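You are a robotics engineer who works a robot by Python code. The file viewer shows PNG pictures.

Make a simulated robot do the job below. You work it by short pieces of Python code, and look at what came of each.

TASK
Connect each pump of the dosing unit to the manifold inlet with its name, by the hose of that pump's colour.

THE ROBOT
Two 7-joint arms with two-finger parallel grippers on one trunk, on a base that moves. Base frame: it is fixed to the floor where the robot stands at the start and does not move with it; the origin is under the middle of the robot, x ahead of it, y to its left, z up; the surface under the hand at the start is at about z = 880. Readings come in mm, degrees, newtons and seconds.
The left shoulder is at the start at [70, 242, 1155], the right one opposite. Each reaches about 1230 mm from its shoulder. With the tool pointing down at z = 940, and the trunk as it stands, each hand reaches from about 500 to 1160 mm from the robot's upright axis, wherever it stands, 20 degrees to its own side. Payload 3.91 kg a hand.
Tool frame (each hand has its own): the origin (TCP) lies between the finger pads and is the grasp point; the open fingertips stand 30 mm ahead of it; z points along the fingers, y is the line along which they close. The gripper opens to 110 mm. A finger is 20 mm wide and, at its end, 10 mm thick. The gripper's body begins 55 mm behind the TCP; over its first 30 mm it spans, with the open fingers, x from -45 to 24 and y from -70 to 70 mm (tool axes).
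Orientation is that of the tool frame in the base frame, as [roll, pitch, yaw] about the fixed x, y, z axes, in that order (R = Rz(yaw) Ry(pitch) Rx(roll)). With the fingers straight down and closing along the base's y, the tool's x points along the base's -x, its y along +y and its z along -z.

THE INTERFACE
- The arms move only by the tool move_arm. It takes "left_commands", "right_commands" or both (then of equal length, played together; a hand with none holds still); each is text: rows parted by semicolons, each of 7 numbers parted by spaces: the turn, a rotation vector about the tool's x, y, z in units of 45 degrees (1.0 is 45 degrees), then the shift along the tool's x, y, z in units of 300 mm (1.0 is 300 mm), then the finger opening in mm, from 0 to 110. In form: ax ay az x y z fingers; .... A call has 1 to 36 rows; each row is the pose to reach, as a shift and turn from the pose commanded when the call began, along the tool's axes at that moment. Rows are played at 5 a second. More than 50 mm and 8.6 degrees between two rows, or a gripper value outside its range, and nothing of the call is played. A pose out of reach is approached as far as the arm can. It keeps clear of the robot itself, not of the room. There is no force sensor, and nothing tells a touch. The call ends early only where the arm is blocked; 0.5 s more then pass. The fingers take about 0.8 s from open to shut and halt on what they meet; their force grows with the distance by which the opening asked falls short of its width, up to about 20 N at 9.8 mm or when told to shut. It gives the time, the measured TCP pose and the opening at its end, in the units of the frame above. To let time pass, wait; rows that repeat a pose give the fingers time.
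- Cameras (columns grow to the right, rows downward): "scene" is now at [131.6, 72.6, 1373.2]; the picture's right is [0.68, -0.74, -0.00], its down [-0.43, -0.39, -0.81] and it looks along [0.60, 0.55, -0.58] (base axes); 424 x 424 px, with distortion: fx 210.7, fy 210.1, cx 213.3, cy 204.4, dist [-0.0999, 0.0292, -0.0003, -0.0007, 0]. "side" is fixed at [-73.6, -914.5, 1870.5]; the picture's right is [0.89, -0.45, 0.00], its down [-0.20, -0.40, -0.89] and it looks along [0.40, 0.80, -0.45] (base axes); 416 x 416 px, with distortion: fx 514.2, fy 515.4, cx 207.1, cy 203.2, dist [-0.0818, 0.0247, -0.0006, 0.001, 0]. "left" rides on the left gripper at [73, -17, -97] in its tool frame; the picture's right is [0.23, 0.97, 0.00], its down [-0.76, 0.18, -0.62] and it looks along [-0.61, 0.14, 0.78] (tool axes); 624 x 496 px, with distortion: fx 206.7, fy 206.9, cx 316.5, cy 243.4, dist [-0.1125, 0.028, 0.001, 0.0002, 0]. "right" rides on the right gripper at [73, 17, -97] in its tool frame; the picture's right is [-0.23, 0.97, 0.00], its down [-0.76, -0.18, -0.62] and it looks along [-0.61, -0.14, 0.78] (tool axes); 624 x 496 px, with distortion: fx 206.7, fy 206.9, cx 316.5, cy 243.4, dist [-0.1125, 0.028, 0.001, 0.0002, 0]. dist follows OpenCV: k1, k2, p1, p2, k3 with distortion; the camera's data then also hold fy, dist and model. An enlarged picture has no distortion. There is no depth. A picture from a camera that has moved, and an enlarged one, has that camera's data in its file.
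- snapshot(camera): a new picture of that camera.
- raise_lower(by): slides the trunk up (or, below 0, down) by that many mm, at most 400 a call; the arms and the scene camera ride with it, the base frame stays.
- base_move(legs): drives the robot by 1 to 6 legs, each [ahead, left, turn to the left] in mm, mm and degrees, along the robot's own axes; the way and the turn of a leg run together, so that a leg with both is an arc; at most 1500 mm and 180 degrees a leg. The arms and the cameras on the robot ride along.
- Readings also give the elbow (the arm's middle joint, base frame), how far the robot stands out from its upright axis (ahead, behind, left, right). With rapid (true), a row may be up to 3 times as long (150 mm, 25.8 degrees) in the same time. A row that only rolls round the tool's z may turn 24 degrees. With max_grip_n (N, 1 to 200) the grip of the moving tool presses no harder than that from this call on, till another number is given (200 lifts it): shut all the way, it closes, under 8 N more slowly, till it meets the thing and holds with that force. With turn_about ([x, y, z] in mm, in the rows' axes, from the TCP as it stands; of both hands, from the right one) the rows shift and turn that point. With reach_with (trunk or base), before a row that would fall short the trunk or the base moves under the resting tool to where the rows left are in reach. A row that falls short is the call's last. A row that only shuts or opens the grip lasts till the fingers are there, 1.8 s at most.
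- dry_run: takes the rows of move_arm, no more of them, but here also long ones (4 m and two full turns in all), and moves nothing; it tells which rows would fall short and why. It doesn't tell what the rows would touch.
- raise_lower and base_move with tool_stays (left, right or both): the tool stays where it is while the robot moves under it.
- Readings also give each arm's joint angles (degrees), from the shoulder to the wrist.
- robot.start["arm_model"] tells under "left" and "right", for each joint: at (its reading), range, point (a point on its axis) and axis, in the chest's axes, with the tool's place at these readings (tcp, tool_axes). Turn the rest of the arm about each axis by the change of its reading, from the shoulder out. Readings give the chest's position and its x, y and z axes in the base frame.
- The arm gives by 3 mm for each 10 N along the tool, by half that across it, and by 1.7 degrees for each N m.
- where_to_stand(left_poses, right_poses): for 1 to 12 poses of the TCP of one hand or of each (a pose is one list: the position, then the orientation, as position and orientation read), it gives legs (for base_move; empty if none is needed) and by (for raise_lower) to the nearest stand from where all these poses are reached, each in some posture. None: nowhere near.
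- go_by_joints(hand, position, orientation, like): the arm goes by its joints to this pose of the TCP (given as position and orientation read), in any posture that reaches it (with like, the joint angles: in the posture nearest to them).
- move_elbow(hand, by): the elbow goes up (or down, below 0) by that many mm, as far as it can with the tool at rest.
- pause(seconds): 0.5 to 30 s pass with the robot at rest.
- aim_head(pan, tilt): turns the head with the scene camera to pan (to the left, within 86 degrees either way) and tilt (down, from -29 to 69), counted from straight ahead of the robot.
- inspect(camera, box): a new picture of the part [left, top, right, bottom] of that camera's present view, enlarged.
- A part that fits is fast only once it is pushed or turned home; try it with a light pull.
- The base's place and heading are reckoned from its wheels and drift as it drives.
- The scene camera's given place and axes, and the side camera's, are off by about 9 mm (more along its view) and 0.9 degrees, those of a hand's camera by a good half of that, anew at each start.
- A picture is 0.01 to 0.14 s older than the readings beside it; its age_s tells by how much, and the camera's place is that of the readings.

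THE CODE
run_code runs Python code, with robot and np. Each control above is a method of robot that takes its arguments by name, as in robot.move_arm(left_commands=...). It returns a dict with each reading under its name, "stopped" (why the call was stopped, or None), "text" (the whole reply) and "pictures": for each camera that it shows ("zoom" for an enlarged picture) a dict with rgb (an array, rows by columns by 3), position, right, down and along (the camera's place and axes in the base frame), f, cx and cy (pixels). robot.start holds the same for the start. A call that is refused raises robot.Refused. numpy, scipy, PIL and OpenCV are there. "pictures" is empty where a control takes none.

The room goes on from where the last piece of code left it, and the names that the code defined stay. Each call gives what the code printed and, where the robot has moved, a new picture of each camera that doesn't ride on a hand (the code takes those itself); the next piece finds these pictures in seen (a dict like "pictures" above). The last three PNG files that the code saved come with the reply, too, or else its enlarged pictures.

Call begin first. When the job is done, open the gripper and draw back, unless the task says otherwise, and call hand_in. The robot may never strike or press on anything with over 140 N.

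Request:
begin()

```text
The code runs in /workdir/runs/start0.
time: 0.0
left_position: [453.5, 678.3, 1268.8]
left_orientation: [-179.8, -0.1, -180.0]
left_finger_gap: 109.8
left_joint angles: [37.0, 116.8, -19.7, 111.3, 117.2, -99.7, 10.7]
left_elbow: [-38.8, 734.1, 1363.7]
right_position: [635.4, 81.5, 1340.8]
right_orientation: [-180.0, 0.0, -180.0]
right_finger_gap: 110.0
right_joint angles: [105.6, 17.0, -66.1, 97.0, -70.3, 115.1, -92.5]
right_elbow: [574.1, -370.5, 1311.5]
trunk travel left (down, up): [-600.0, 340.0]
robot x, y, heading: [-1.6, 0.9, 0.3]
stands out: [698.0, 270.0, 824.0, 449.0]
chest position: [6.8, 6.1, 1153.2]
chest axes: [[1.0, 0.0, -0.0067], [0.0, 1.0, -0.0044], [0.0067, 0.0044, 1.0]]
head pan, tilt: [42.6, 35.2]
at 0 s; pictures: scene, side
```

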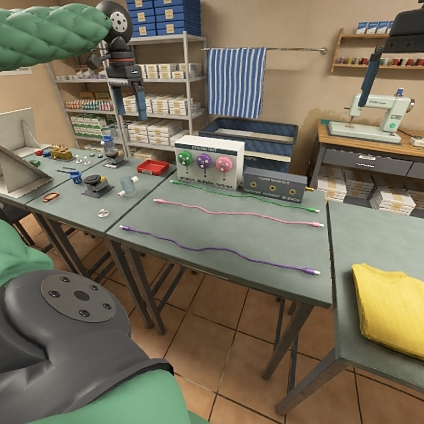

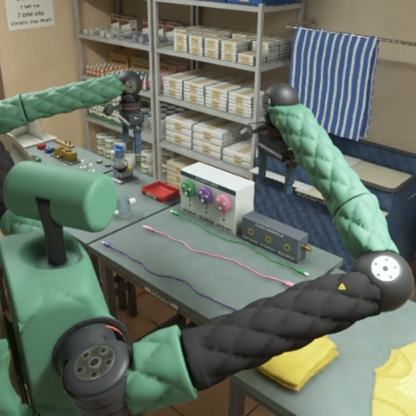

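```python
print(robot.start.keys())
print(robot.start['arm_model'])
r=robot.inspect('scene',[165,125,325,225])
r2=robot.inspect('side',[160,150,320,290])
print(r['text'])
r3=robot.inspect('scene',[110,125,335,300])
```

```text
dict_keys(['stopped', 'text', 'time', 'left_position', 'left_orientation', 'left_finger_gap', 'left_joint angles', 'left_elbow', 'right_position', 'right_orientation', 'right_finger_gap', 'right_joint angles', 'right_elbow', 'trunk travel left (down, up)', 'robot x, y, heading', 'stands out', 'chest position', 'chest axes', 'head pan, tilt', 'pictures', 'arm_model'])
{'left': {'at': [36.96, 116.78, -19.66, 111.27, 117.19, -99.71, 10.66], 'range': [[-66.0, 170.0], [-23.0, 147.0], [-147.0, 147.0], [2.0, 144.0], [-164.0, 164.0], [-115.0, 115.0], [-172.0, 172.0]], 'point': [[62.3, 150.8, 1.8], [62.3, 237.5, 2.2], [17.9, 382.0, 60.9], [-51.0, 725.0, 210.3], [106.5, 728.6, 256.0], [434.6, 666.3, 316.8], [435.3, 666.7, 261.8]], 'axis': [[0.0, -1.0, -0.0044], [0.795, -0.0026, 0.6066], [0.2733, -0.8912, -0.362], [0.2425, 0.428, -0.8706], [-0.9666, 0.1833, -0.1791], [-0.1846, -0.9828, -0.0098], [-0.0122, -0.0077, 0.9999]], 'slides': [False, False, False, False, False, False, False], 'tcp': [437.0, 667.8, 126.8], 'tool_axes': [[-0.9999, -0.0002, -0.0122], [-0.0003, 1.0, 0.0077], [0.0122, 0.0077, -0.9999]]}, 'right': {'at': [105.57, 17.02, -66.08, 96.95, -70.25, 115.15, -92.45], 'range': [[-66.0, 170.0], [-23.0, 147.0], [-147.0, 147.0], [2.0, 144.0], [-164.0, 164.0], [-115.0, 115.0], [-172.0, 172.0]], 'point': [[62.3, -160.9, 0.5], [62.3, -247.5, 0.1], [211.5, -295.2, 42.5], [564.9, -374.0, 158.8], [604.8, -237.0, 239.6], [616.1, 68.9, 386.3], [616.8, 69.3, 331.3]], 'axis': [[0.0, -1.0, -0.0044], [0.2748, 0.0042, -0.9615], [0.9194, -0.2938, 0.2615], [-0.3653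, -0.3915, 0.8446], [0.0334, 0.9012, 0.4321], [-0.999, 0.0428, -0.0122], [0.0125, 0.0074, -0.9999]], 'slides': [False, False, False, False, False, False, False], 'tcp': [618.5, 70.3, 196.3], 'tool_axes': [[-0.9999, 0.0, -0.0125], [-0.0001, 1.0, 0.0074], [0.0125, 0.0074, -0.9999]]}}
Traceback (most recent call last):
  File "code1", line 3, in <module>
    r=robot.inspect('scene',[165,125,325,225])
TypeError: Robot.__getattr__.<locals>.call() takes 0 positional arguments but 2 were given
at 0 s; pictures: none, as the robot has not moved
```

```python
r=robot.inspect(camera='scene',box=[165,125,325,225])
r2=robot.inspect(camera='side',box=[160,150,320,290])
print(r['text'])
r3=robot.inspect(camera='scene',box=[110,125,335,300])
print({k:v for k,v in r3['pictures']['zoom'].items() if k!='rgb'})
print({k:v for k,v in robot.start['pictures']['scene'].items() if k!='rgb'})
```

```text
2.56 times; it has an f, cx and cy of its own
{'position': array([ 131.6,   72.6, 1373.2]), 'right': array([ 0.6771, -0.7359, -0.0013]), 'down': array([-0.4294, -0.3936, -0.8129]), 'along': array([ 0.5977,  0.5509, -0.5825]), 'f': 378.5, 'cx': 193.4, 'cy': 195.9, 'age_s': 0.033}
{'position': array([ 131.6,   72.6, 1373.2]), 'right': array([ 0.6771, -0.7359, -0.0013]), 'down': array([-0.4294, -0.3936, -0.8129]), 'along': array([ 0.5977,  0.5509, -0.5825]), 'f': 210.7, 'cx': 213.3, 'cy': 204.4, 'fy': 210.1, 'dist': array([-0.0999,  0.0292, -0.0003, -0.0007,  0.    ]), 'model': 'radial', 'age_s': 0.033}
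at 0 s; pictures: 002_zoom.png, 003_zoom.png, 004_zoom.png
```

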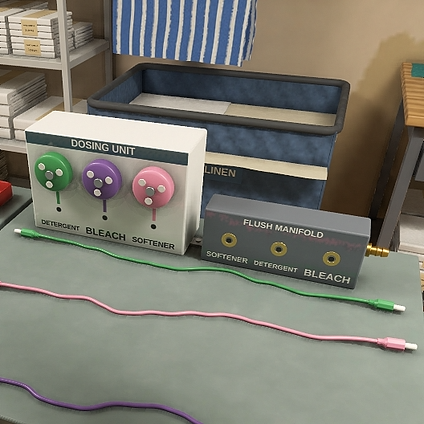

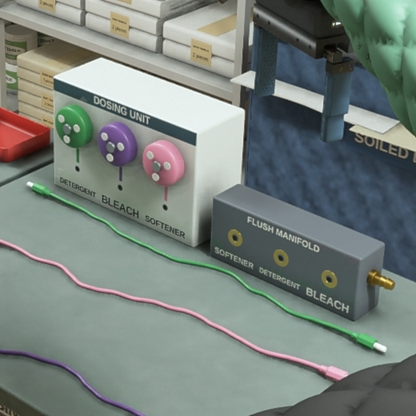

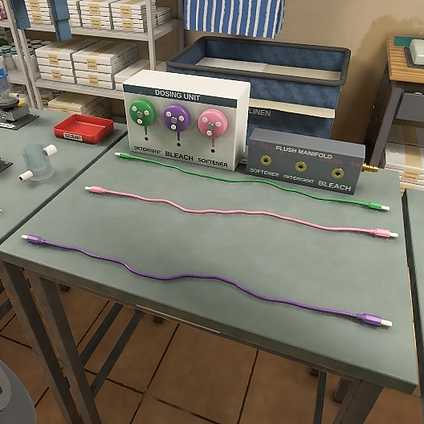

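```python
import cv2
from PIL import Image
from scipy.spatial.transform import Rotation as Rot
np.set_printoptions(precision=1,suppress=True)
def ray(p,u,v):
    if 'dist' in p and p['dist'] is not None:
        K=np.array([[p['f'],0,p['cx']],[0,p.get('fy',p['f']),p['cy']],[0,0,1.]])
        x,y=cv2.undistortPointsIter(np.array([[[u,v]]],float),K,np.array(p['dist'],float),None,None,(3,100,1e-9))[0,0]
    else:
        x,y=(u-p['cx'])/p['f'],(v-p['cy'])/p['f']
    d=x*np.array(p['right'])+y*np.array(p['down'])+np.array(p['along'])
    return np.array(p['position'],float),d/np.linalg.norm(d)
def onz(p,u,v,z):
    o,d=ray(p,u,v); return o+d*(z-o[2])/d[2]
def proj(p,X):
    X=np.array(X,float)-p['position']
    c=np.array([X@p['right'],X@p['down'],X@p['along']])
    if 'dist' in p and p['dist'] is not None:
        K=np.array([[p['f'],0,p['cx']],[0,p.get('fy',p['f']),p['cy']],[0,0,1.]])
        return cv2.projectPoints(c[None],np.zeros(3),np.zeros(3),K,np.array(p['dist'],float))[0][0,0]
    return np.array([p['cx']+p['f']*c[0]/c[2],p['cy']+p['f']*c[1]/c[2]])
def tri(rays):
    A=np.zeros((3,3));b=np.zeros(3)
    for o,d in rays:
        M=np.eye(3)-np.outer(d,d);A+=M;b+=M@o
    X=np.linalg.solve(A,b)
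    return X,[float(np.linalg.norm(np.cross(X-o,d))) for o,d in rays]
def save(p,name,s=1):
    im=Image.fromarray(p['rgb'] if isinstance(p,dict) else p)
    if s!=1: im=im.resize((int(im.width*s),int(im.height*s)),Image.LANCZOS)
    im.save(name)
z1=r['pictures']['zoom'];z2=r2['pictures']['zoom'];z3=r3['pictures']['zoom']
for n,a,b in [('det',(58,209),(78,172)),('ble',(105,218),(120,188)),('sof',(154,227),(165,207)),('mS',(229,240),(235,238)),('mD',(279,249),(281,257)),('mB',(332,259),(329,279)),('gL',(18,231),(28,185)),('gR',(402,309),(383,349))]:
    print(n,tri([ray(z1,*a),ray(z2,*b)]))
for n,a in dict(gL=(120,154),gR=(383,207),pL=(90,188),pR=(392,234),vL=(25,237),vR=(388,323),c1=(0,250),c2=(417,386),c3=(401,170)).items():
    print(n,onz(z3,*a,885))
L=robot.snapshot(camera='left');R=robot.snapshot(camera='right')
print(L['pictures'].keys())
save(L['pictures']['left'],'l.png');save(R['pictures']['right'],'r.png')
```

```text
det (array([701.5, 766.3, 920.1]), [0.20593519409293923, 0.20593519409310762])
ble (array([726.5, 670.4, 928.7]), [1.9611762820044276, 1.9611762820045304])
sof (array([756.4, 583.5, 931. ]), [1.964030070362601, 1.9640300703628517])
mS (array([804.2, 464.3, 929.8]), [0.005104617221938563, 0.005104617221934767])
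mD (array([832.5, 389.6, 930.7]), [0.06963305277712703, 0.06963305277690654])
mB (array([859.9, 314.1, 930.4]), [0.8675721180266217, 0.8675721180268094])
gL (array([627. , 792.9, 898.7]), [3.066542274260607, 3.0665422742604056])
gR (array([868. , 199.3, 887.4]), [2.0375661939360277, 2.0375661939360095])
gL [641.3 803.7 885. ]
gR [875.  209.9 885. ]
pL [495.9 729.2 885. ]
pR [799.5 164.5 885. ]
vL [313.6 681.3 885. ]
vR [588.7  95.6 885. ]
c1 [264.7 681.5 885. ]
c2 [516.6  32.5 885. ]
c3 [1055.5  233.8  885. ]
dict_keys(['left'])
at 0 s; pictures: l.png, r.png
```

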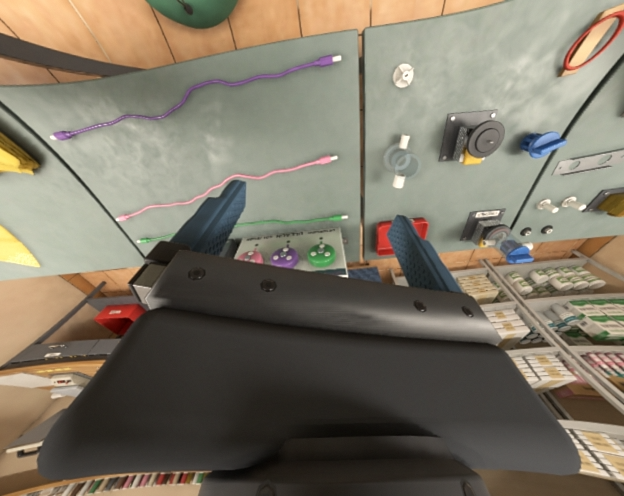

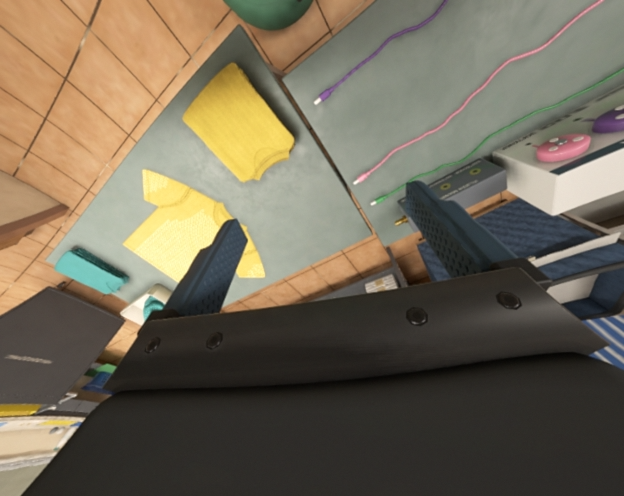

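```python
a=robot.inspect(camera='scene',box=[75,0,185,130])
b=robot.inspect(camera='side',box=[220,80,340,200])
c=robot.inspect(camera='side',box=[80,65,180,165])
```

```text
at 0 s; pictures: 007_zoom.png, 008_zoom.png, 009_zoom.png
```

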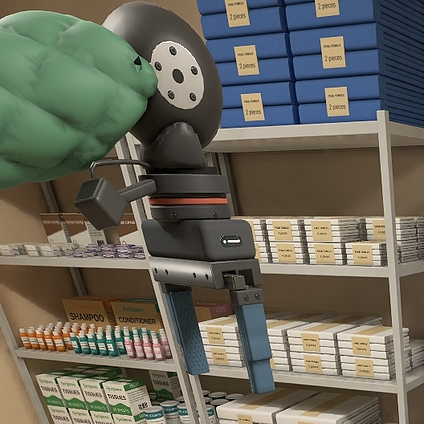

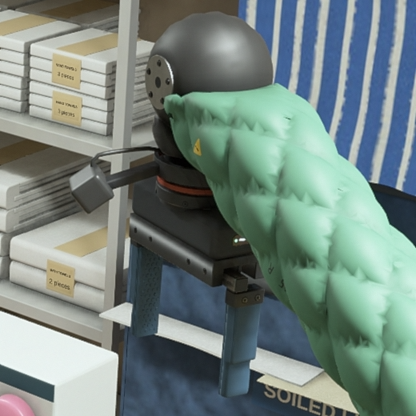

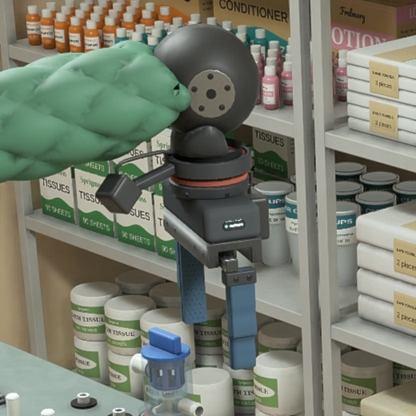

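```python
a=robot.inspect(camera='left',box=[290,30,360,90])
b=robot.inspect(camera='left',box=[290,130,360,190])
c=robot.inspect(camera='left',box=[230,190,360,290])
```

```text
at 0 s; pictures: 010_zoom.png, 011_zoom.png, 012_zoom.png
```

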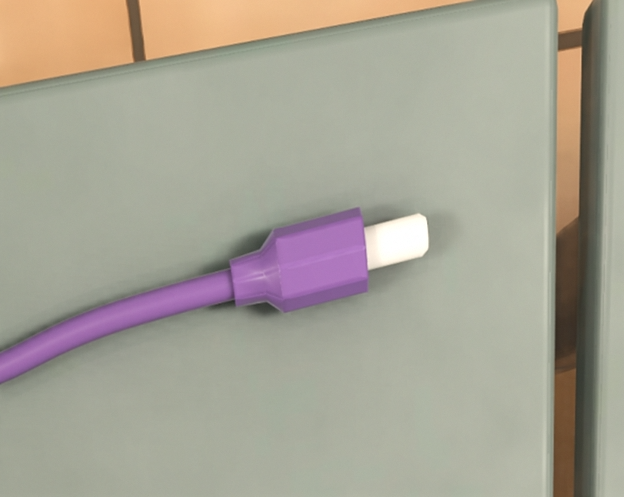

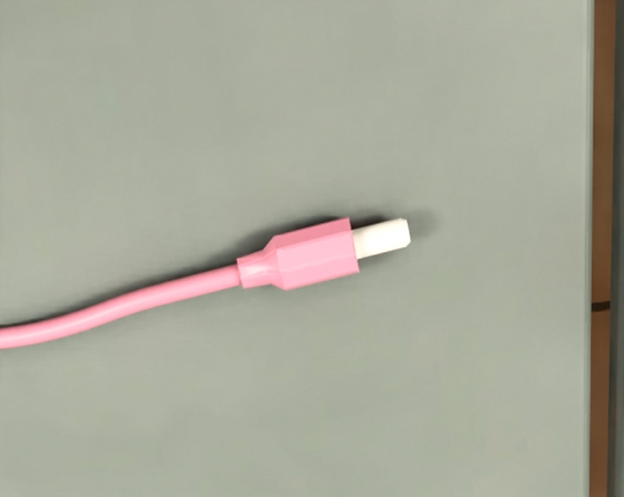

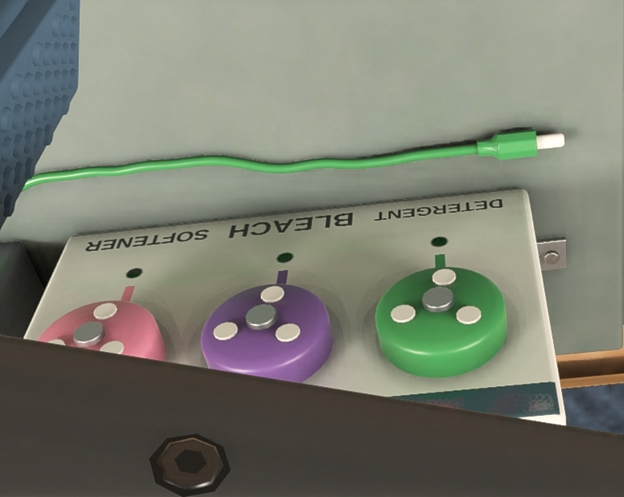

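```python
def Rt(yaw,tilt):
    # fingers lean by tilt towards heading yaw; camera on the near/low side
    return Rot.from_euler('z',yaw,degrees=True)*Rot.from_euler('y',-tilt,degrees=True)*Rot.from_euler('xyz',[180,0,180],degrees=True)
print(Rt(0,45).as_matrix())
def pose(p,R): return list(map(float,p))+list(map(float,R.as_euler('xyz',degrees=True)))
Lp=[pose([641,790,910],Rt(109,45)),pose([500,715,910],Rt(109,45)),pose([320,665,910],Rt(109,45)),pose([675,757,950],Rt(19,45)),pose([730,575,950],Rt(19,45))]
Rp=[pose([870,225,910],Rt(-71,45)),pose([795,180,910],Rt(-71,45)),pose([585,110,910],Rt(-71,45)),pose([775,455,950],Rt(19,45)),pose([830,305,950],Rt(19,45))]
print(robot.where_to_stand(left_poses=Lp,right_poses=Rp)['text'])
print(robot.where_to_stand(left_poses=Lp+Rp)['text'])
a=robot.aim_head(pan=60,tilt=60); save(a['pictures']['scene'],'a.png',1.5)
a=robot.aim_head(pan=-10,tilt=60); save(a['pictures']['scene'],'b.png',1.5)
a=robot.aim_head(pan=35,tilt=32)
```

```text
[[-0.7 -0.   0.7]
 [ 0.   1.   0. ]
 [-0.7  0.  -0.7]]
legs: [[75.0, 0.0, 0.0], [0.0, 0.0, 15.0]]
by: 0.0
legs: []
by: 0.0
Traceback (most recent call last):
  File "code6", line 11, in <module>
    a=robot.aim_head(pan=60,tilt=60); save(a['pictures']['scene'],'a.png',1.5)
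                                           ~~~~~~~~~~~~~^^^^^^^^^
KeyError: 'scene'
at 1 s; pictures: scene, side
```

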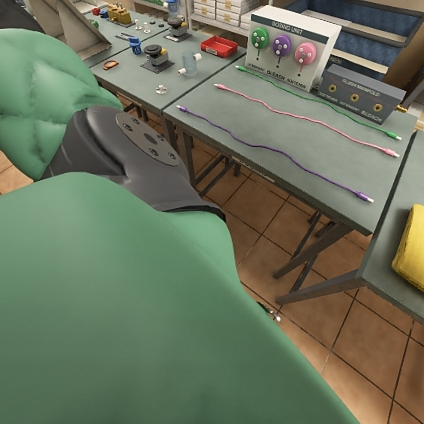

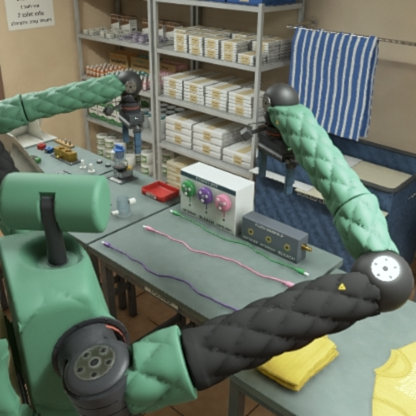

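```python
S={}
def upd(r):
    for k,v in r.items():
        if k not in('pictures','text'): S[k]=v
    if r.get('stopped'): print('STOPPED:',r['stopped']); 
    return r
upd(robot.pause(seconds=0.5))
def cur(h): return np.array(S[h+'_position'],float),Rot.from_euler('xyz',S[h+'_orientation'],degrees=True)
G={'left':110,'right':110}
def rows(h,pts,step=40,astep=7.5,grip=None,start=None):
    p0,R0=cur(h) if start is None else start
    out=[];pp,Rp_=p0,R0
    g=G[h] if grip is None else grip
    for p,R in pts:
        p=np.array(p,float)
        dv=(Rp_.inv()*R).as_rotvec()
        n=int(max(1,np.ceil(np.linalg.norm(p-pp)/step),np.ceil(np.degrees(np.linalg.norm(dv))/astep)))
        for i in range(1,n+1):
            pi=pp+(p-pp)*i/n;Ri=Rp_*Rot.from_rotvec(dv*i/n)
            out.append(list(np.degrees((R0.inv()*Ri).as_rotvec())/45)+list(R0.inv().apply(pi-p0)/300)+[g])
        pp,Rp_=p,R
    return out
def txt(rw): return '; '.join(' '.join('%.5f'%x for x in r) for r in rw)
def show(h):
    print(h,np.array(S[h+'_position']),np.array(S[h+'_orientation']),'gap',S[h+'_finger_gap'],'j',np.array(S[h+'_joint angles']),'elb',np.array(S[h+'_elbow']),'t',S['time'])
def go(h,p,R=None,step=40,astep=7.5,grip=None,via=(),**kw):
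    if R is None: R=cur(h)[1]
    if grip is not None: G[h]=grip
    rw=rows(h,list(via)+[(p,R)],step,astep)
    assert len(rw)<=36,len(rw)
    r=upd(robot.move_arm(**{h+'_commands':txt(rw)},**kw))
    e=np.linalg.norm(cur(h)[0]-np.array(p))
    if e>3 or r['stopped']: print('ERR',e,r['text'][:600])
    show(h);return r
def dry(h,pts):
    r=robot.dry_run(**{h+'_commands':txt(rows(h,pts))});print(r['text']);return r
r=go('left',[560,420,1270],Rt(0,0))
print(r['text'])
r=upd(robot.base_move(legs=[[0,0,19],[0,210,0]]));print(r['text'])
upd(robot.aim_head(pan=0,tilt=35));
```

```text
left [ 561.1  418.6 1269.4] [-179.9    0.  -180. ] gap 109.8 j [ -1.8 127.9  17.9 118.4 129.8 -83.8  33.1] elb [ 117.8  662.5 1497.8] t 4.5
time: 4.5
left_position: [561.1, 418.6, 1269.4]
left_orientation: [-179.9, 0.0, -180.0]
left_finger_gap: 109.8
left_joint angles: [-1.8, 127.9, 17.9, 118.4, 129.8, -83.8, 33.1]
left_elbow: [117.8, 662.5, 1497.8]
right_position: [635.1, 81.6, 1340.4]
right_orientation: [-180.0, -0.1, -180.0]
right_finger_gap: 110.0
right_joint angles: [105.7, 16.8, -66.1, 97.0, -70.2, 115.2, -92.2]
right_elbow: [576.6, -369.8, 1311.4]
left joints allow a turn about the tool's z of: [220.0, -150.0]
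trunk travel left (down, up): [-600.0, 340.0]
robot x, y, heading: [-1.6, 0.9, 0.3]
stands out: [699.0, 270.0, 768.0, 448.0]
chest position: [9.0, 3.5, 1154.1]
chest axes: [[1.0, -0.0001, -0.0078], [0.0001, 1.0, -0.0031], [0.0078, 0.0031, 1.0]]
head pan, tilt: [60.1, 60.1]
time: 7.9
left_position: [320.0, 775.0, 1270.2]
left_orientation: [-179.9, 0.1, -160.5]
left_finger_gap: 109.8
left_joint angles: [-1.7, 127.8, 17.9, 118.4, 129.8, -83.8, 33.1]
left_elbow: [-178.7, 853.2, 1493.1]
right_position: [504.0, 482.2, 1340.8]
right_orientation: [-179.9, -0.1, -160.5]
right_finger_gap: 110.0
right_joint angles: [105.7, 16.8, -66.1, 97.0, -70.2, 115.2, -92.2]
right_elbow: [595.0, 37.8, 1311.6]
trunk travel left (down, up): [-600.0, 340.0]
robot x, y, heading: [-68.8, 191.9, 19.4]
stands out: [699.0, 270.0, 770.0, 446.0]
chest position: [-61.3, 198.6, 1154.3]
chest axes: [[0.9429, 0.3331, -0.0079], [-0.3331, 0.9429, -0.0045], [0.0059, 0.0068, 1.0]]
head pan, tilt: [60.1, 60.1]
at 10 s; pictures: scene, side
```

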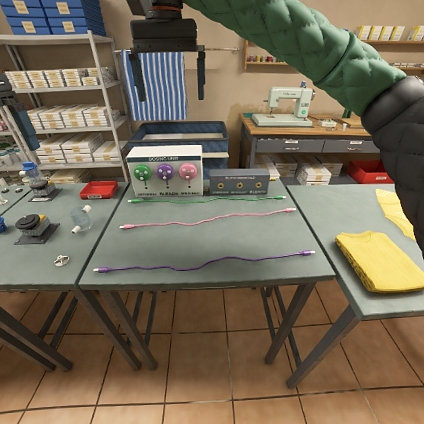

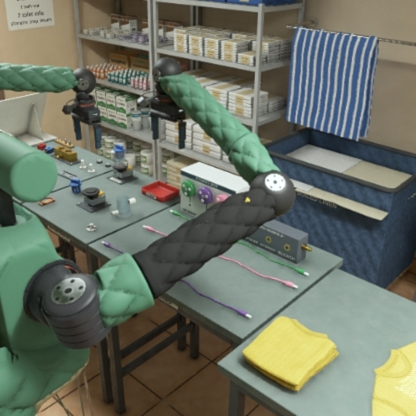

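```python
TH=19.4
RZ=Rot.from_euler('z',TH,degrees=True)
def B(u,w,z): return RZ.apply([u,w,z])
def T(p): return RZ.inv().apply(p)
def RT(yaw,tilt): return Rt(yaw+TH,tilt)
for n,p in dict(det=[701.5,766.3,920],mB=[859.9,314,930],gL=[641,803,885],gR=[875,210,885],pL=[496,729,885],pR=[799,164,885],vL=[313,681,885],vR=[589,96,885],rob=[-68.8,191.9,0],l=cur('left')[0],r=cur('right')[0]).items(): print(n,T(p))
dry('right',[(B(660,0,1250),RT(0,20)),(B(750,50,1050),RT(0,40))])
dry('left',[(B(750,400,1050),RT(0,40))])
```

```text
det [916.2 489.8 920. ]
mB [915.4  10.5 930. ]
gL [871.3 544.5 885. ]
gR [895.1 -92.6 885. ]
pL [710.  522.9 885. ]
pR [ 808.1 -110.7  885. ]
vL [521.4 538.4 885. ]
vR [ 587.4 -105.1  885. ]
rob [ -1.2 203.9   0. ]
l [ 560.6  621.4 1271.1]
r [ 636.3  285.6 1340.7]
every row is in reach
every row is in reach
at 10 s; pictures: scene, side
```

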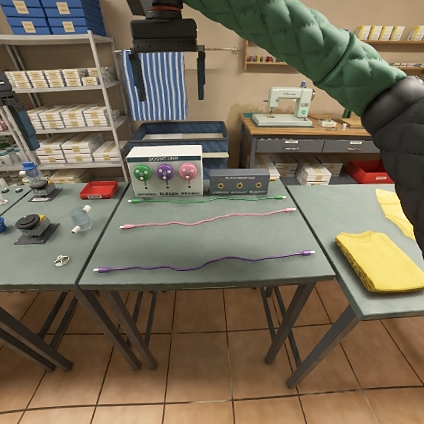

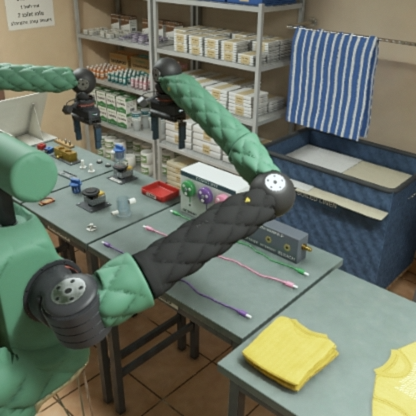

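```python
go('right',B(780,60,1030),RT(0,35),via=[(B(660,0,1250),RT(0,20))])
go('left',B(780,420,1030),RT(0,35))
def snap(h,name=None,s=1):
    p=robot.snapshot(camera=h)['pictures'][h]
    if name: save(np.ascontiguousarray(p['rgb'][::-1,::-1]) if h in('left','right') else p['rgb'],name,s)
    return p
pl=snap('left','l.png',1.5);pr=snap('right','r.png',1.5)
print({k:v for k,v in pl.items() if k!='rgb'})
```

```text
right [ 717.5  314.  1029.8] [-179.8   34.8 -160.4] gap 110.0 j [  97.6   46.   -94.9  117.6 -119.    77.7 -104.4] elb [ 576.8 -224.1 1208.5] t 13.8
ERR 4.6422035360016904 time: 17.1
left_position: [594.9, 659.5, 1028.7]
left_orientation: [-180.0, 34.9, -160.6]
left_finger_gap: 109.8
left_joint angles: [-46.6, 139.5, 39.4, 119.0, 70.2, -47.9, 83.3]
left_elbow: [117.8, 868.6, 1427.0]
right_position: [716.2, 312.7, 1030.4]
right_orientation: [-180.0, 34.7, -160.5]
right_finger_gap: 110.0
right_joint angles: [97.8, 46.2, -94.8, 118.0, -119.0, 78.0, -104.3]
right_elbow: [570.1, -225.4, 1205.4]
left joints allow a turn about the tool's z of: [260.0, -90.0]
trunk travel left (down, up): [-600.0, 340.0]
robot x, y, heading: [-68.7, 191.6, 19.3]
stands out: [806.0, 270.
left [ 594.9  659.5 1028.7] [-180.    34.9 -160.6] gap 109.8 j [-46.6 139.5  39.4 119.   70.2 -47.9  83.3] elb [ 117.8  868.6 1427. ] t 17.1
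{'position': array([ 491.8,  605. , 1066.4]), 'right': array([-0.5,  0.9, -0.1]), 'down': array([0.2, 0.3, 0.9]), 'along': array([ 0.8,  0.4, -0.3]), 'f': 206.7, 'cx': 316.5, 'cy': 243.4, 'fy': 206.9, 'dist': array([-0.1,  0. ,  0. ,  0. ,  0. ]), 'model': 'radial', 'age_s': 0.052}
at 17 s; pictures: scene, side, l.png, r.png
```

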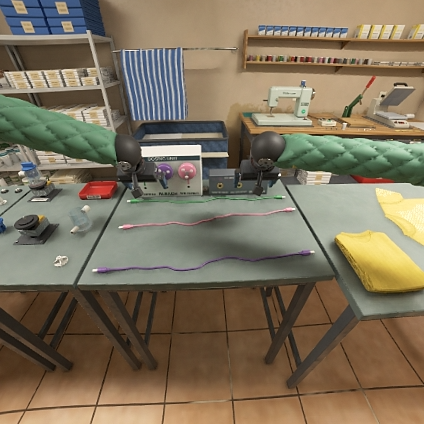

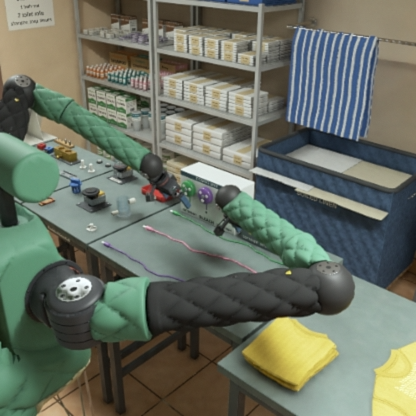

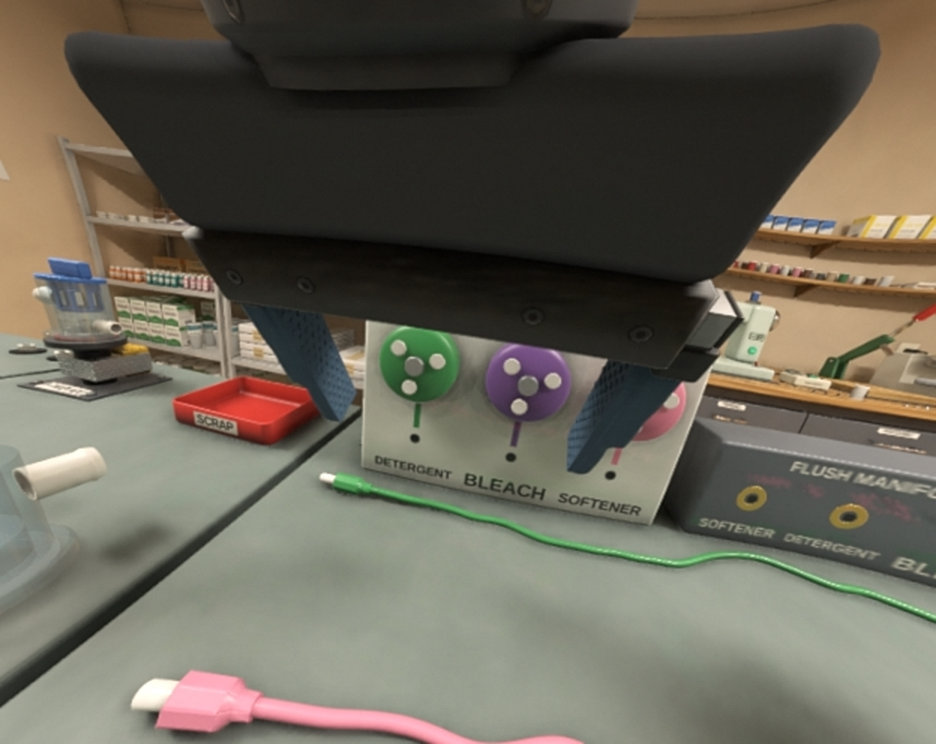

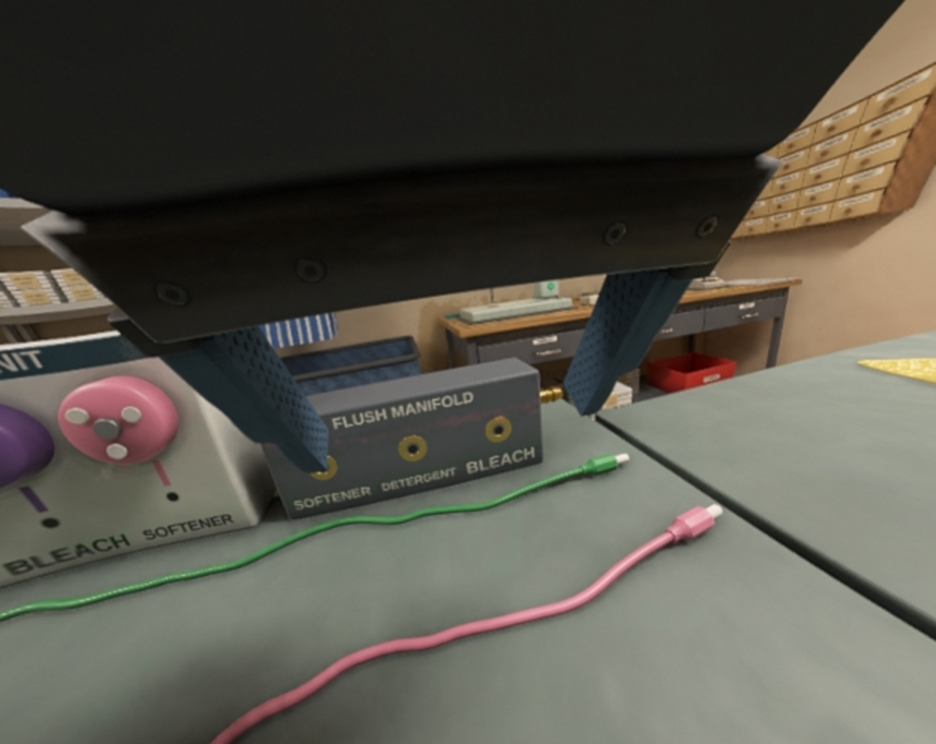

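```python
def zoomat(h,X,half=25,p=None):
    if p is None: p=snap(h)
    u,v=proj(p,X);H,W=p['rgb'].shape[:2]
    hw=half*W/H
    box=[int(round(max(0,u-hw))),int(round(max(0,v-half))),int(round(min(W,u+hw))),int(round(min(H,v+half)))]
    return robot.inspect(camera=h,box=box)['pictures']['zoom']
def rot(z): return np.ascontiguousarray(z['rgb'][::-1,::-1])
upd(robot.pause(seconds=1));show('left');show('right')
za=zoomat('left',B(916,400,950),60);save(rot(za),'a.png',1.5)
zb=zoomat('right',B(916,90,930),50);save(rot(zb),'b.png',1.5)
print({k:v for k,v in za.items() if k!='rgb'},za['rgb'].shape)
for h,p in(('left',snap('left')),('right',snap('right'))):
    t,R=cur(h);print(R.inv().apply(p['position']-t),np.round(R.inv().apply([p['right'],p['down'],p['along']]),4).tolist())
```

```text
left [ 596.2  660.2 1027.9] [-180.    34.9 -160.6] gap 109.8 j [-46.6 139.4  39.3 119.   70.1 -47.9  83.2] elb [ 116.2  865.1 1430.3] t 18.1
right [ 716.4  312.7 1030.1] [-180.    34.7 -160.5] gap 110.0 j [  97.8   46.2  -94.8  118.  -119.    77.9 -104.3] elb [ 570.1 -225.4 1205.4] t 18.1
{'position': array([ 490.9,  606.2, 1066.3]), 'right': array([-0.5,  0.9, -0.1]), 'down': array([0.2, 0.3, 0.9]), 'along': array([ 0.8,  0.4, -0.3]), 'f': 815.4, 'cx': 439.0, 'cy': 388.6, 'age_s': 0.048} (497, 624, 3)
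[ 74.2 -16.  -98.6] [[0.2265, 0.974, 0.0015], [-0.7617, 0.1781, -0.6229], [-0.607, 0.1399, 0.7823]]
[ 70.7  17.5 -98.2] [[-0.2277, 0.9738, 0.0011], [-0.7599, -0.1771, -0.6254], [-0.6088, -0.1432, 0.7802]]
at 18 s; pictures: scene, side, a.png, b.png
```

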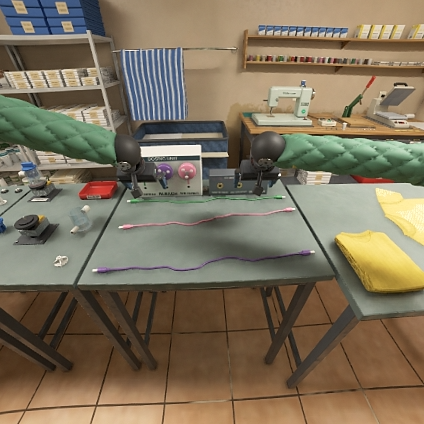

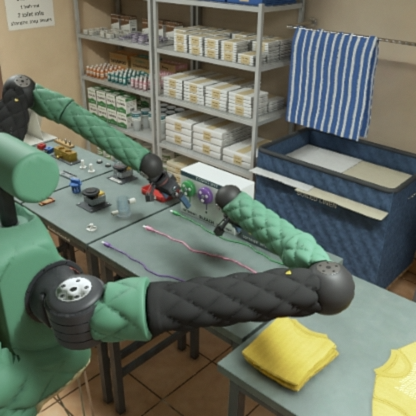

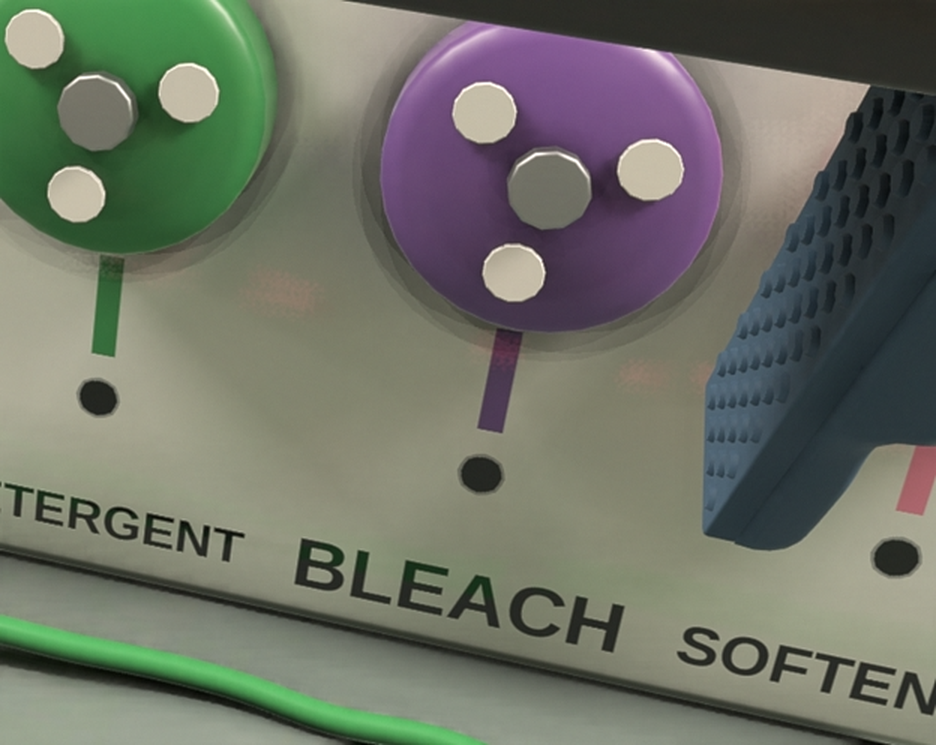

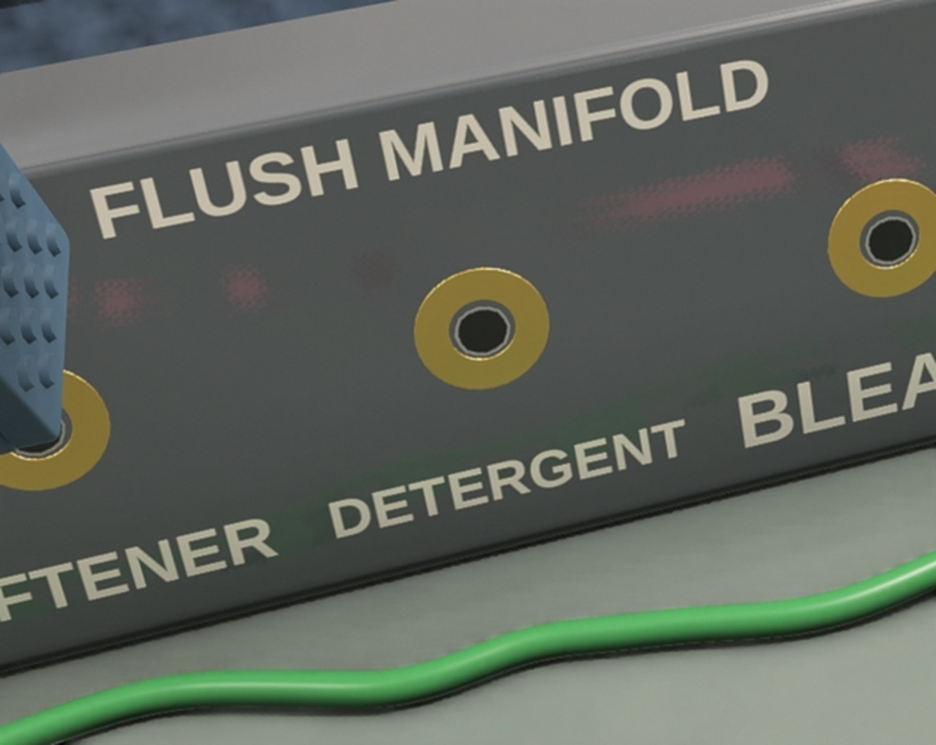

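```python
H0={'pD':B(916,495,930),'pB':B(910,393,930),'pS':B(909,299,930),'mS':B(913,171,930),'mD':B(915,91,930),'mB':B(915,10,930)}
def findhole(z,X,tol=9):
    g=cv2.cvtColor(z['rgb'],cv2.COLOR_RGB2GRAY).astype(np.float32);g=cv2.GaussianBlur(g,(0,0),1.0)
    c=proj(z,X);d=(X-z['position'])@z['along'];rp=5*z['f']/d
    best=None
    for th in (45,52,60,38,70):
        n,lab,st,ce=cv2.connectedComponentsWithStats((g<th).astype(np.uint8))
        for i in range(1,n):
            a=st[i,4]
            if not(0.25*np.pi*rp*rp<a<2.0*np.pi*rp*rp):continue
            if np.linalg.norm(ce[i]-c)>tol/5*rp:continue
            cn=max(cv2.findContours((lab==i).astype(np.uint8),cv2.RETR_EXTERNAL,cv2.CHAIN_APPROX_NONE)[0],key=len)
            if len(cn)<12:continue
            e=cv2.fitEllipse(cn);ea=np.pi*(e[1][0]+1)*(e[1][1]+1)/4
            pts=cn[:,0,:]-np.array(e[0]);an=np.radians(e[2])
            q=pts@np.array([[np.cos(an),-np.sin(an)],[np.sin(an),np.cos(an)]])
            rr=np.hypot(q[:,0]/(e[1][0]/2),q[:,1]/(e[1][1]/2))
            if rr.std()<0.06 and 0.9<a/ea<1.1 and min(e[1])/max(e[1])>0.35:
                return np.array(ce[i]),max(e[1])*d/z['f']
    return None
OBS=[]
def observe(h,H,tol=12,store=True):
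    upd(robot.pause(seconds=0.7))
    p=snap(h);t,R=cur(h);out={}
    for n,X in H.items():
        if (X-p['position'])@p['along']<30: continue
        if np.degrees(np.arccos((X-p['position'])@p['along']/np.linalg.norm(X-p['position'])))>55 or np.linalg.norm(X-p['position'])>450: continue
        u,v=proj(p,X)
        if not(30<u<594 and 30<v<466):continue
        z=zoomat(h,X,36,p);f=findhole(z,X,tol)
        if f is None: continue
        o=dict(h=h,n=n,uv=f[0],dia=f[1],z={k:v for k,v in z.items() if k!='rgb'},t=t,R=R,time=S['time'])
        out[n]=o
        if store: OBS.append(o)
    print(h,'cam in tool',R.inv().apply(p['position']-t),{n:(round(o['dia'],1),(o['uv']-proj(o['z'],H[n])).round(0).tolist()) for n,o in out.items()})
    return out
observe('left',H0,20);observe('right',H0,20)
go('right',B(720,-80,1080),RT(0,35))
observe('right',H0,20)
def RTr(yaw,tilt,roll): return RT(yaw,tilt)*Rot.from_euler('z',roll,degrees=True)
for (u,w,z,yaw,tilt,roll) in [(830,400,990,0,45,0),(800,500,1000,-35,40,0),(790,400,1050,0,10,0),(800,330,1000,30,40,0),(790,380,1020,0,40,25)]:
    go('left',B(u,w,z),RTr(yaw,tilt,roll));observe('left',H0,20)
save(snap('left')['rgb'][::-1,::-1].copy(),'a.png')
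```

```text
left cam in tool [ 74.2 -16.  -98.6] {'pD': (np.float64(8.3), [-61.0, -47.0]), 'pB': (np.float64(8.4), [-11.0, -16.0]), 'pS': (np.float64(8.5), [23.0, 1.0]), 'mS': (np.float64(9.3), [27.0, 0.0])}
right cam in tool [ 70.7  17.5 -98.1] {'pS': (np.float64(10.3), [5.0, 29.0]), 'mD': (np.float64(8.5), [-8.0, 31.0]), 'mB': (np.float64(8.1), [-3.0, 34.0])}
right [ 706.3  164.  1081.4] [ 179.9   35.2 -160.5] gap 110.0 j [ 102.4   63.4  -93.6  126.2 -113.3   77.  -114.2] elb [ 486.3 -364.5 1212.1] t 21.4
right cam in tool [ 73.3  15.1 -98.3] {'mS': (np.float64(9.4), [-13.0, 21.0]), 'mD': (np.float64(9.0), [-12.0, 22.0]), 'mB': (np.float64(8.4), [-9.0, 27.0])}
ERR 4.1145486733360945 time: 23.8
left_position: [650.0, 655.3, 993.4]
left_orientation: [-180.0, 45.0, -160.5]
left_finger_gap: 109.8
left_joint angles: [-54.1, 142.1, 41.3, 115.6, 50.9, -47.7, 96.9]
left_elbow: [166.5, 863.6, 1387.1]
right_position: [704.5, 162.6, 1079.9]
right_orientation: [179.9, 35.2, -160.5]
right_finger_gap: 110.0
right_joint angles: [102.5, 63.4, -93.5, 126.3, -113.2, 77.0, -114.2]
right_elbow: [486.3, -364.5, 1212.1]
left joints allow a turn about the tool's z of: [270.0, -80.0]
trunk travel left (down, up): [-600.0, 340.0]
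robot x, y, heading: [-68.7, 191.6, 19.3]
stands out: [859.0, 270.0
left [650.  655.3 993.4] [-180.    45.  -160.5] gap 109.8 j [-54.1 142.1  41.3 115.6  50.9 -47.7  96.9] elb [ 166.5  863.6 1387.1] t 23.8
left cam in tool [ 71.  -16.4 -96.7] {'pD': (np.float64(8.5), [-71.0, -48.0]), 'pB': (np.float64(8.3), [-13.0, -17.0]), 'pS': (np.float64(8.6), [41.0, 3.0]), 'mS': (np.float64(9.6), [71.0, 5.0])}
left [ 588.6  735.6 1001. ] [179.9  39.9 164.3] gap 109.8 j [-42.1 133.6  25.  113.5  96.  -16.8  20.8] elb [  58.1  895.2 1416.4] t 27.0
left cam in tool [ 73.2 -15.  -97.3] {'pD': (np.float64(8.3), [-91.0, -22.0]), 'pB': (np.float64(7.7), [4.0, -5.0])}
ERR 4.152014260227421 time: 30.2
left_position: [615.2, 638.5, 1047.3]
left_orientation: [-179.8, 10.1, -160.6]
left_finger_gap: 109.8
left_joint angles: [-50.8, 143.2, 46.7, 106.2, 107.4, -60.8, 56.1]
left_elbow: [162.0, 848.7, 1419.5]
right_position: [704.2, 163.6, 1080.0]
right_orientation: [179.9, 35.2, -160.5]
right_finger_gap: 110.0
right_joint angles: [102.4, 63.4, -93.6, 126.3, -113.3, 77.0, -114.2]
right_elbow: [488.5, -365.9, 1211.5]
left joints allow a turn about the tool's z of: [230.0, -110.0]
trunk travel left (down, up): [-600.0, 340.0]
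robot x, y, heading: [-68.7, 191.6, 19.3]
stands out: [826.0, 27
left [ 615.2  638.5 1047.3] [-179.8   10.1 -160.6] gap 109.8 j [-50.8 143.2  46.7 106.2 107.4 -60.8  56.1] elb [ 162.   848.7 1419.5] t 30.2
left cam in tool [ 73.5 -15.7 -97.2] {'pD': (np.float64(8.3), [-58.0, -52.0]), 'pB': (np.float64(8.2), [-11.0, -16.0]), 'mS': (np.float64(10.1), [25.0, 2.0]), 'mD': (np.float64(11.6), [38.0, 6.0])}
ERR 8.774551627218557 time: 32.5
left_position: [640.6, 582.9, 1004.8]
left_orientation: [179.6, 37.5, -133.5]
left_finger_gap: 109.8
left_joint angles: [-65.5, 146.2, 61.1, 113.1, 65.6, -79.1, 109.8]
left_elbow: [233.5, 845.5, 1332.4]
left hand out of reach, approached as far as the arm can: row 6 (row 6: joint 1, 2 at its end (1 is at the shoulder); short by 8.0 mm and 4.0 degrees)
right_position: [705.8, 163.9, 1081.4]
right_orientation: [179.9, 35.2, -160.5]
right_finger_gap: 110.0
right_joint angles: [102.6, 63.4, -93.5, 126.3, -113.2, 77.2, -114.2]
right_elbow: [488.5, -365.9, 1211.5]
left joints allow a turn
left [ 640.6  582.9 1004.8] [ 179.6   37.5 -133.5] gap 109.8 j [-65.5 146.2  61.1 113.1  65.6 -79.1 109.8] elb [ 233.5  845.5 1332.4] t 32.5
left cam in tool [ 71.8 -16.6 -97.6] {'pD': (np.float64(8.4), [-27.0, -43.0]), 'pB': (np.float64(8.2), [-17.0, -23.0]), 'pS': (np.float64(9.2), [8.0, -3.0])}
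left [ 617.9  621.3 1021.3] [160.   35.9 167.6] gap 109.8 j [-59.8 136.3  55.  119.3  58.8 -58.8  61.8] elb [ 147.5  894.1 1345.3] t 34.9
left cam in tool [ 73.  -16.1 -98.7] {'pD': (np.float64(8.8), [-82.0, -5.0]), 'pB': (np.float64(8.3), [-14.0, -0.0]), 'pS': (np.float64(7.7), [24.0, -1.0]), 'mS': (np.float64(7.7), [26.0, -4.0]), 'mD': (np.float64(7.4), [30.0, -6.0])}
at 36 s; pictures: scene, side, a.png
```

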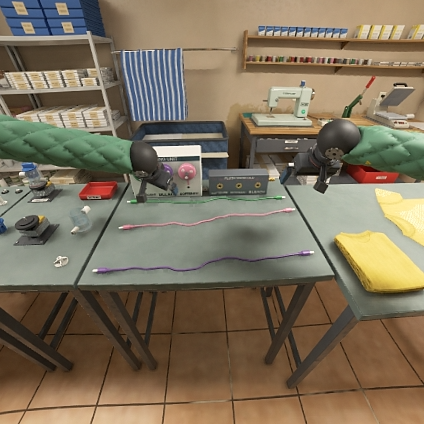

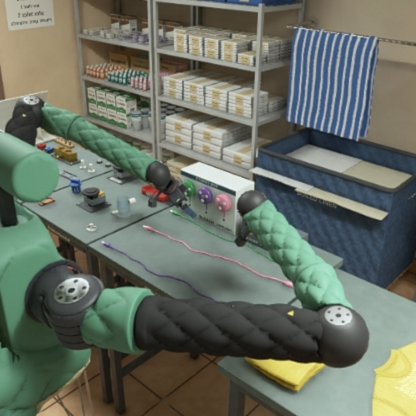

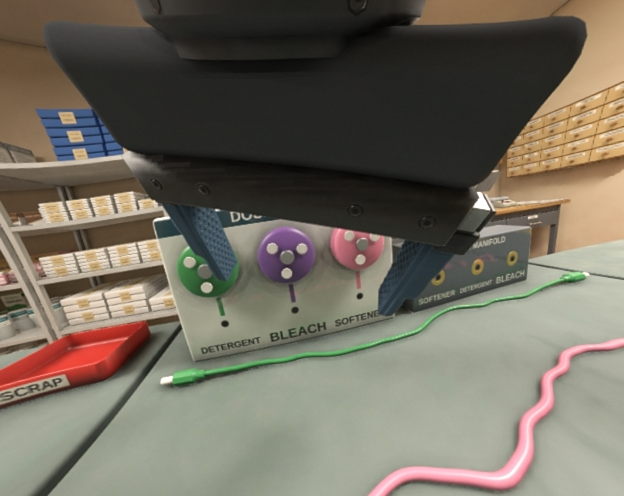

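```python
from scipy.optimize import least_squares
def go(h,p,R=None,step=40,astep=7.5,grip=None,via=(),**kw):
    if R is None: R=cur(h)[1]
    if grip is not None: G[h]=grip
    rw=rows(h,list(via)+[(p,R)],step,astep)
    assert len(rw)<=36,len(rw)
    r=upd(robot.move_arm(**{h+'_commands':txt(rw)},**kw))
    for l in r['text'].split('\n'):
        if 'reach' in l or 'block' in l or 'short' in l: print('!!',l)
    print(h,'T',T(cur(h)[0]),'err',T(cur(h)[0]-np.array(p)),'gap',S[h+'_finger_gap'],'j',np.array(S[h+'_joint angles']).round(0),'t',S['time']);return r
go('left',B(720,520,1080),RT(0,35))
for (u,w,z,yaw,tilt,roll) in [(830,90,990,0,45,0),(810,10,1000,35,40,0),(790,100,1050,0,10,0),(810,170,1000,-30,40,0),(790,100,1020,0,40,-25),(810,240,1000,10,42,10)]:
    go('right',B(u,w,z),RTr(yaw,tilt,roll));observe('right',H0,20)
def camfix(z,c):
    # c: 6 numbers, shift (mm) and turn (deg) in the camera's axes
    M=np.array([z['right'],z['down'],z['along']]).T
    M=Rot.from_matrix(M).as_matrix()
    q=dict(z);q['position']=np.array(z['position'])+M@c[:3]
    M2=M@Rot.from_rotvec(np.radians(c[3:6])).as_matrix()
    q['right'],q['down'],q['along']=M2.T
    return q
names=list(H0)
def fit(OBS):
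    def res(x):
        o=[]
        for ob in OBS:
            c=x[:6] if ob['h']=='left' else x[6:12]
            q=camfix(ob['z'],c);X=x[12+3*names.index(ob['n']):][:3]
            d=(X-q['position'])@q['along']
            o+=list((proj(q,X)-ob['uv'])*d/q['f'])
        return np.array(o+list(x[:12]/np.array([8,8,8,1,1,1]*2)*0.3))
    s=least_squares(res,np.r_[np.zeros(12),np.concatenate([H0[n] for n in names])],loss='soft_l1',f_scale=0.7)
    return s
s=fit(OBS);np.set_printoptions(precision=2)
print(s.x[:6],s.x[6:12])
for i,n in enumerate(names): print(n,T(s.x[12+3*i:][:3]))
for ob,rr in zip(OBS,s.fun[:-12].reshape(-1,2)): print(ob['h'],ob['time'],ob['n'],rr)
```

```text
left T [ 718.3  522.5 1082.2] err [-1.7  2.5  2.2] gap 109.8 j [-44. 120.  46. 125.  74. -59.  68.] t 37.8
right T [831.2  93.  989.6] err [ 1.2  3.  -0.4] gap 110.0 j [  94.   42.  -97.  114. -134.   74.  -99.] t 40.2
right cam in tool [ 74.1  15.2 -97.3] {'pS': (np.float64(10.4), [1.0, 15.0]), 'mS': (np.float64(9.1), [-15.0, 16.0]), 'mD': (np.float64(8.4), [-22.0, 19.0]), 'mB': (np.float64(7.6), [-15.0, 20.0])}
right T [ 809.5    7.4 1000.4] err [-0.5 -2.6  0.4] gap 110.0 j [  98.   56.  -99.  114. -107.   49. -150.] t 42.6
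right cam in tool [ 72.5  15.7 -99. ] {'mS': (np.float64(8.2), [-18.0, 16.0]), 'mD': (np.float64(8.2), [-28.0, 18.0]), 'mB': (np.float64(8.9), [-39.0, 25.0])}
right T [ 790.4   98.7 1049. ] err [ 0.4 -1.3 -1. ] gap 110.0 j [ 106.   38. -100.  104.  -87.   82. -114.] t 45.3
right cam in tool [ 72.5  17.6 -97.9] {'pB': (np.float64(12.5), [5.0, 21.0]), 'pS': (np.float64(10.4), [13.0, 30.0]), 'mS': (np.float64(8.9), [-3.0, 36.0]), 'mD': (np.float64(8.4), [-9.0, 38.0]), 'mB': (np.float64(8.2), [-8.0, 44.0])}
right T [809.8 169.3 999.6] err [-0.2 -0.7 -0.4] gap 110.0 j [ 107.   25. -109.  107. -117.   89.  -66.] t 47.7
right cam in tool [ 70.   15.6 -96.8] {'pS': (np.float64(14.1), [34.0, 39.0]), 'mS': (np.float64(8.9), [10.0, 31.0]), 'mD': (np.float64(8.2), [7.0, 26.0]), 'mB': (np.float64(8.1), [14.0, 23.0])}
right T [ 790.    98.4 1021.5] err [ 0.  -1.6  1.5] gap 110.0 j [ 113.   39. -114.  118. -120.   67. -117.] t 50.9
right cam in tool [ 72.2  15.9 -97. ] {'pB': (np.float64(8.7), [-11.0, 3.0]), 'mS': (np.float64(8.3), [-24.0, 7.0]), 'mD': (np.float64(8.4), [-28.0, 7.0]), 'mB': (np.float64(8.7), [-25.0, 11.0])}
right T [ 810.7  240.1 1000.4] err [0.7 0.1 0.4] gap 110.0 j [ 104.   28. -106.  110. -124.   67.  -86.] t 52.9
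right cam in tool [ 71.2  14.5 -97.1] {'pD': (np.float64(10.3), [-40.0, 3.0]), 'pB': (np.float64(9.5), [-20.0, 17.0]), 'pS': (np.float64(8.8), [-8.0, 22.0]), 'mS': (np.float64(8.2), [-25.0, 25.0]), 'mD': (np.float64(8.5), [-29.0, 24.0]), 'mB': (np.float64(8.9), [-19.0, 23.0])}
[-7.06  2.16 -6.13 -0.43  0.41  0.1 ] [-2.75  1.41  9.64  0.93  0.23  0.05]
pD [911.44 475.69 929.72]
pB [913.46 385.18 929.79]
pS [914.82 295.04 930.59]
mS [918.79 165.1  929.72]
mD [920.94  85.29 929.82]
mB [923.14   5.29 929.74]
left 18.8 pD [0.03 0.37]
left 18.8 pB [0.16 0.27]
left 18.8 pS [0.06 0.39]
left 18.8 mS [1.13 0.17]
right 19.5 pS [-0.8  -1.39]
right 19.5 mD [-0.99 -1.23]
right 19.5 mB [-0.97 -1.02]
right 22.1 mS [ 0.08 -0.07]
right 22.1 mD [ 0.28 -0.  ]
right 22.1 mB [0.31 0.06]
left 24.5 pD [-0.13 -0.11]
left 24.5 pB [-0.21 -0.08]
left 24.5 pS [-0.82  0.32]
left 24.5 mS [-1.01 -0.11]
left 27.7 pD [ 0.21 -0.43]
left 27.7 pB [ 0.19 -0.82]
left 30.9 pD [-0.33  0.3 ]
left 30.9 pB [-0.49  0.1 ]
left 30.9 mS [-0.56 -0.28]
left 30.9 mD [-0.76 -0.27]
left 33.2 pD [ 0.17 -0.99]
left 33.2 pB [ 0.29 -0.84]
left 33.2 pS [ 0.35 -0.44]
left 35.6 pD [-0.24  0.4 ]
left 35.6 pB [-0.03  0.37]
left 35.6 pS [0.14 0.71]
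left 35.6 mS [1.   0.06]
left 35.6 mD [1.56 0.2 ]
right 40.9 pS [0.31 0.23]
right 40.9 mS [0.1  0.03]
right 40.9 mD [0.63 0.01]
right 40.9 mB [0.83 0.24]
right 43.3 mS [-0.39  0.15]
right 43.3 mD [-0.33 -0.22]
right 43.3 mB [-0.36 -0.76]
right 46.0 pB [-1.64  0.42]
right 46.0 pS [-0.69  0.09]
right 46.0 mS [-1.04 -0.09]
right 46.0 mD [-0.58  0.01]
right 46.0 mB [-0.3 -0.1]
right 48.4 pS [ 0.03 -2.3 ]
right 48.4 mS [-0.44 -1.49]
right 48.4 mD [-0.26 -0.64]
right 48.4 mB [-0.22 -0.06]
right 51.6 pB [1.81 1.06]
right 51.6 mS [0.55 0.65]
right 51.6 mD [0.35 0.66]
right 51.6 mB [0.23 0.68]
right 53.6 pD [0.57 0.06]
right 53.6 pB [0.58 0.09]
right 53.6 pS [0.79 0.45]
right 53.6 mS [0.33 0.19]
right 53.6 mD [0.33 0.39]
right 53.6 mB [0.24 0.53]
at 54 s; pictures: scene, side, 137_zoom.png, 138_zoom.png, 139_zoom.png
```

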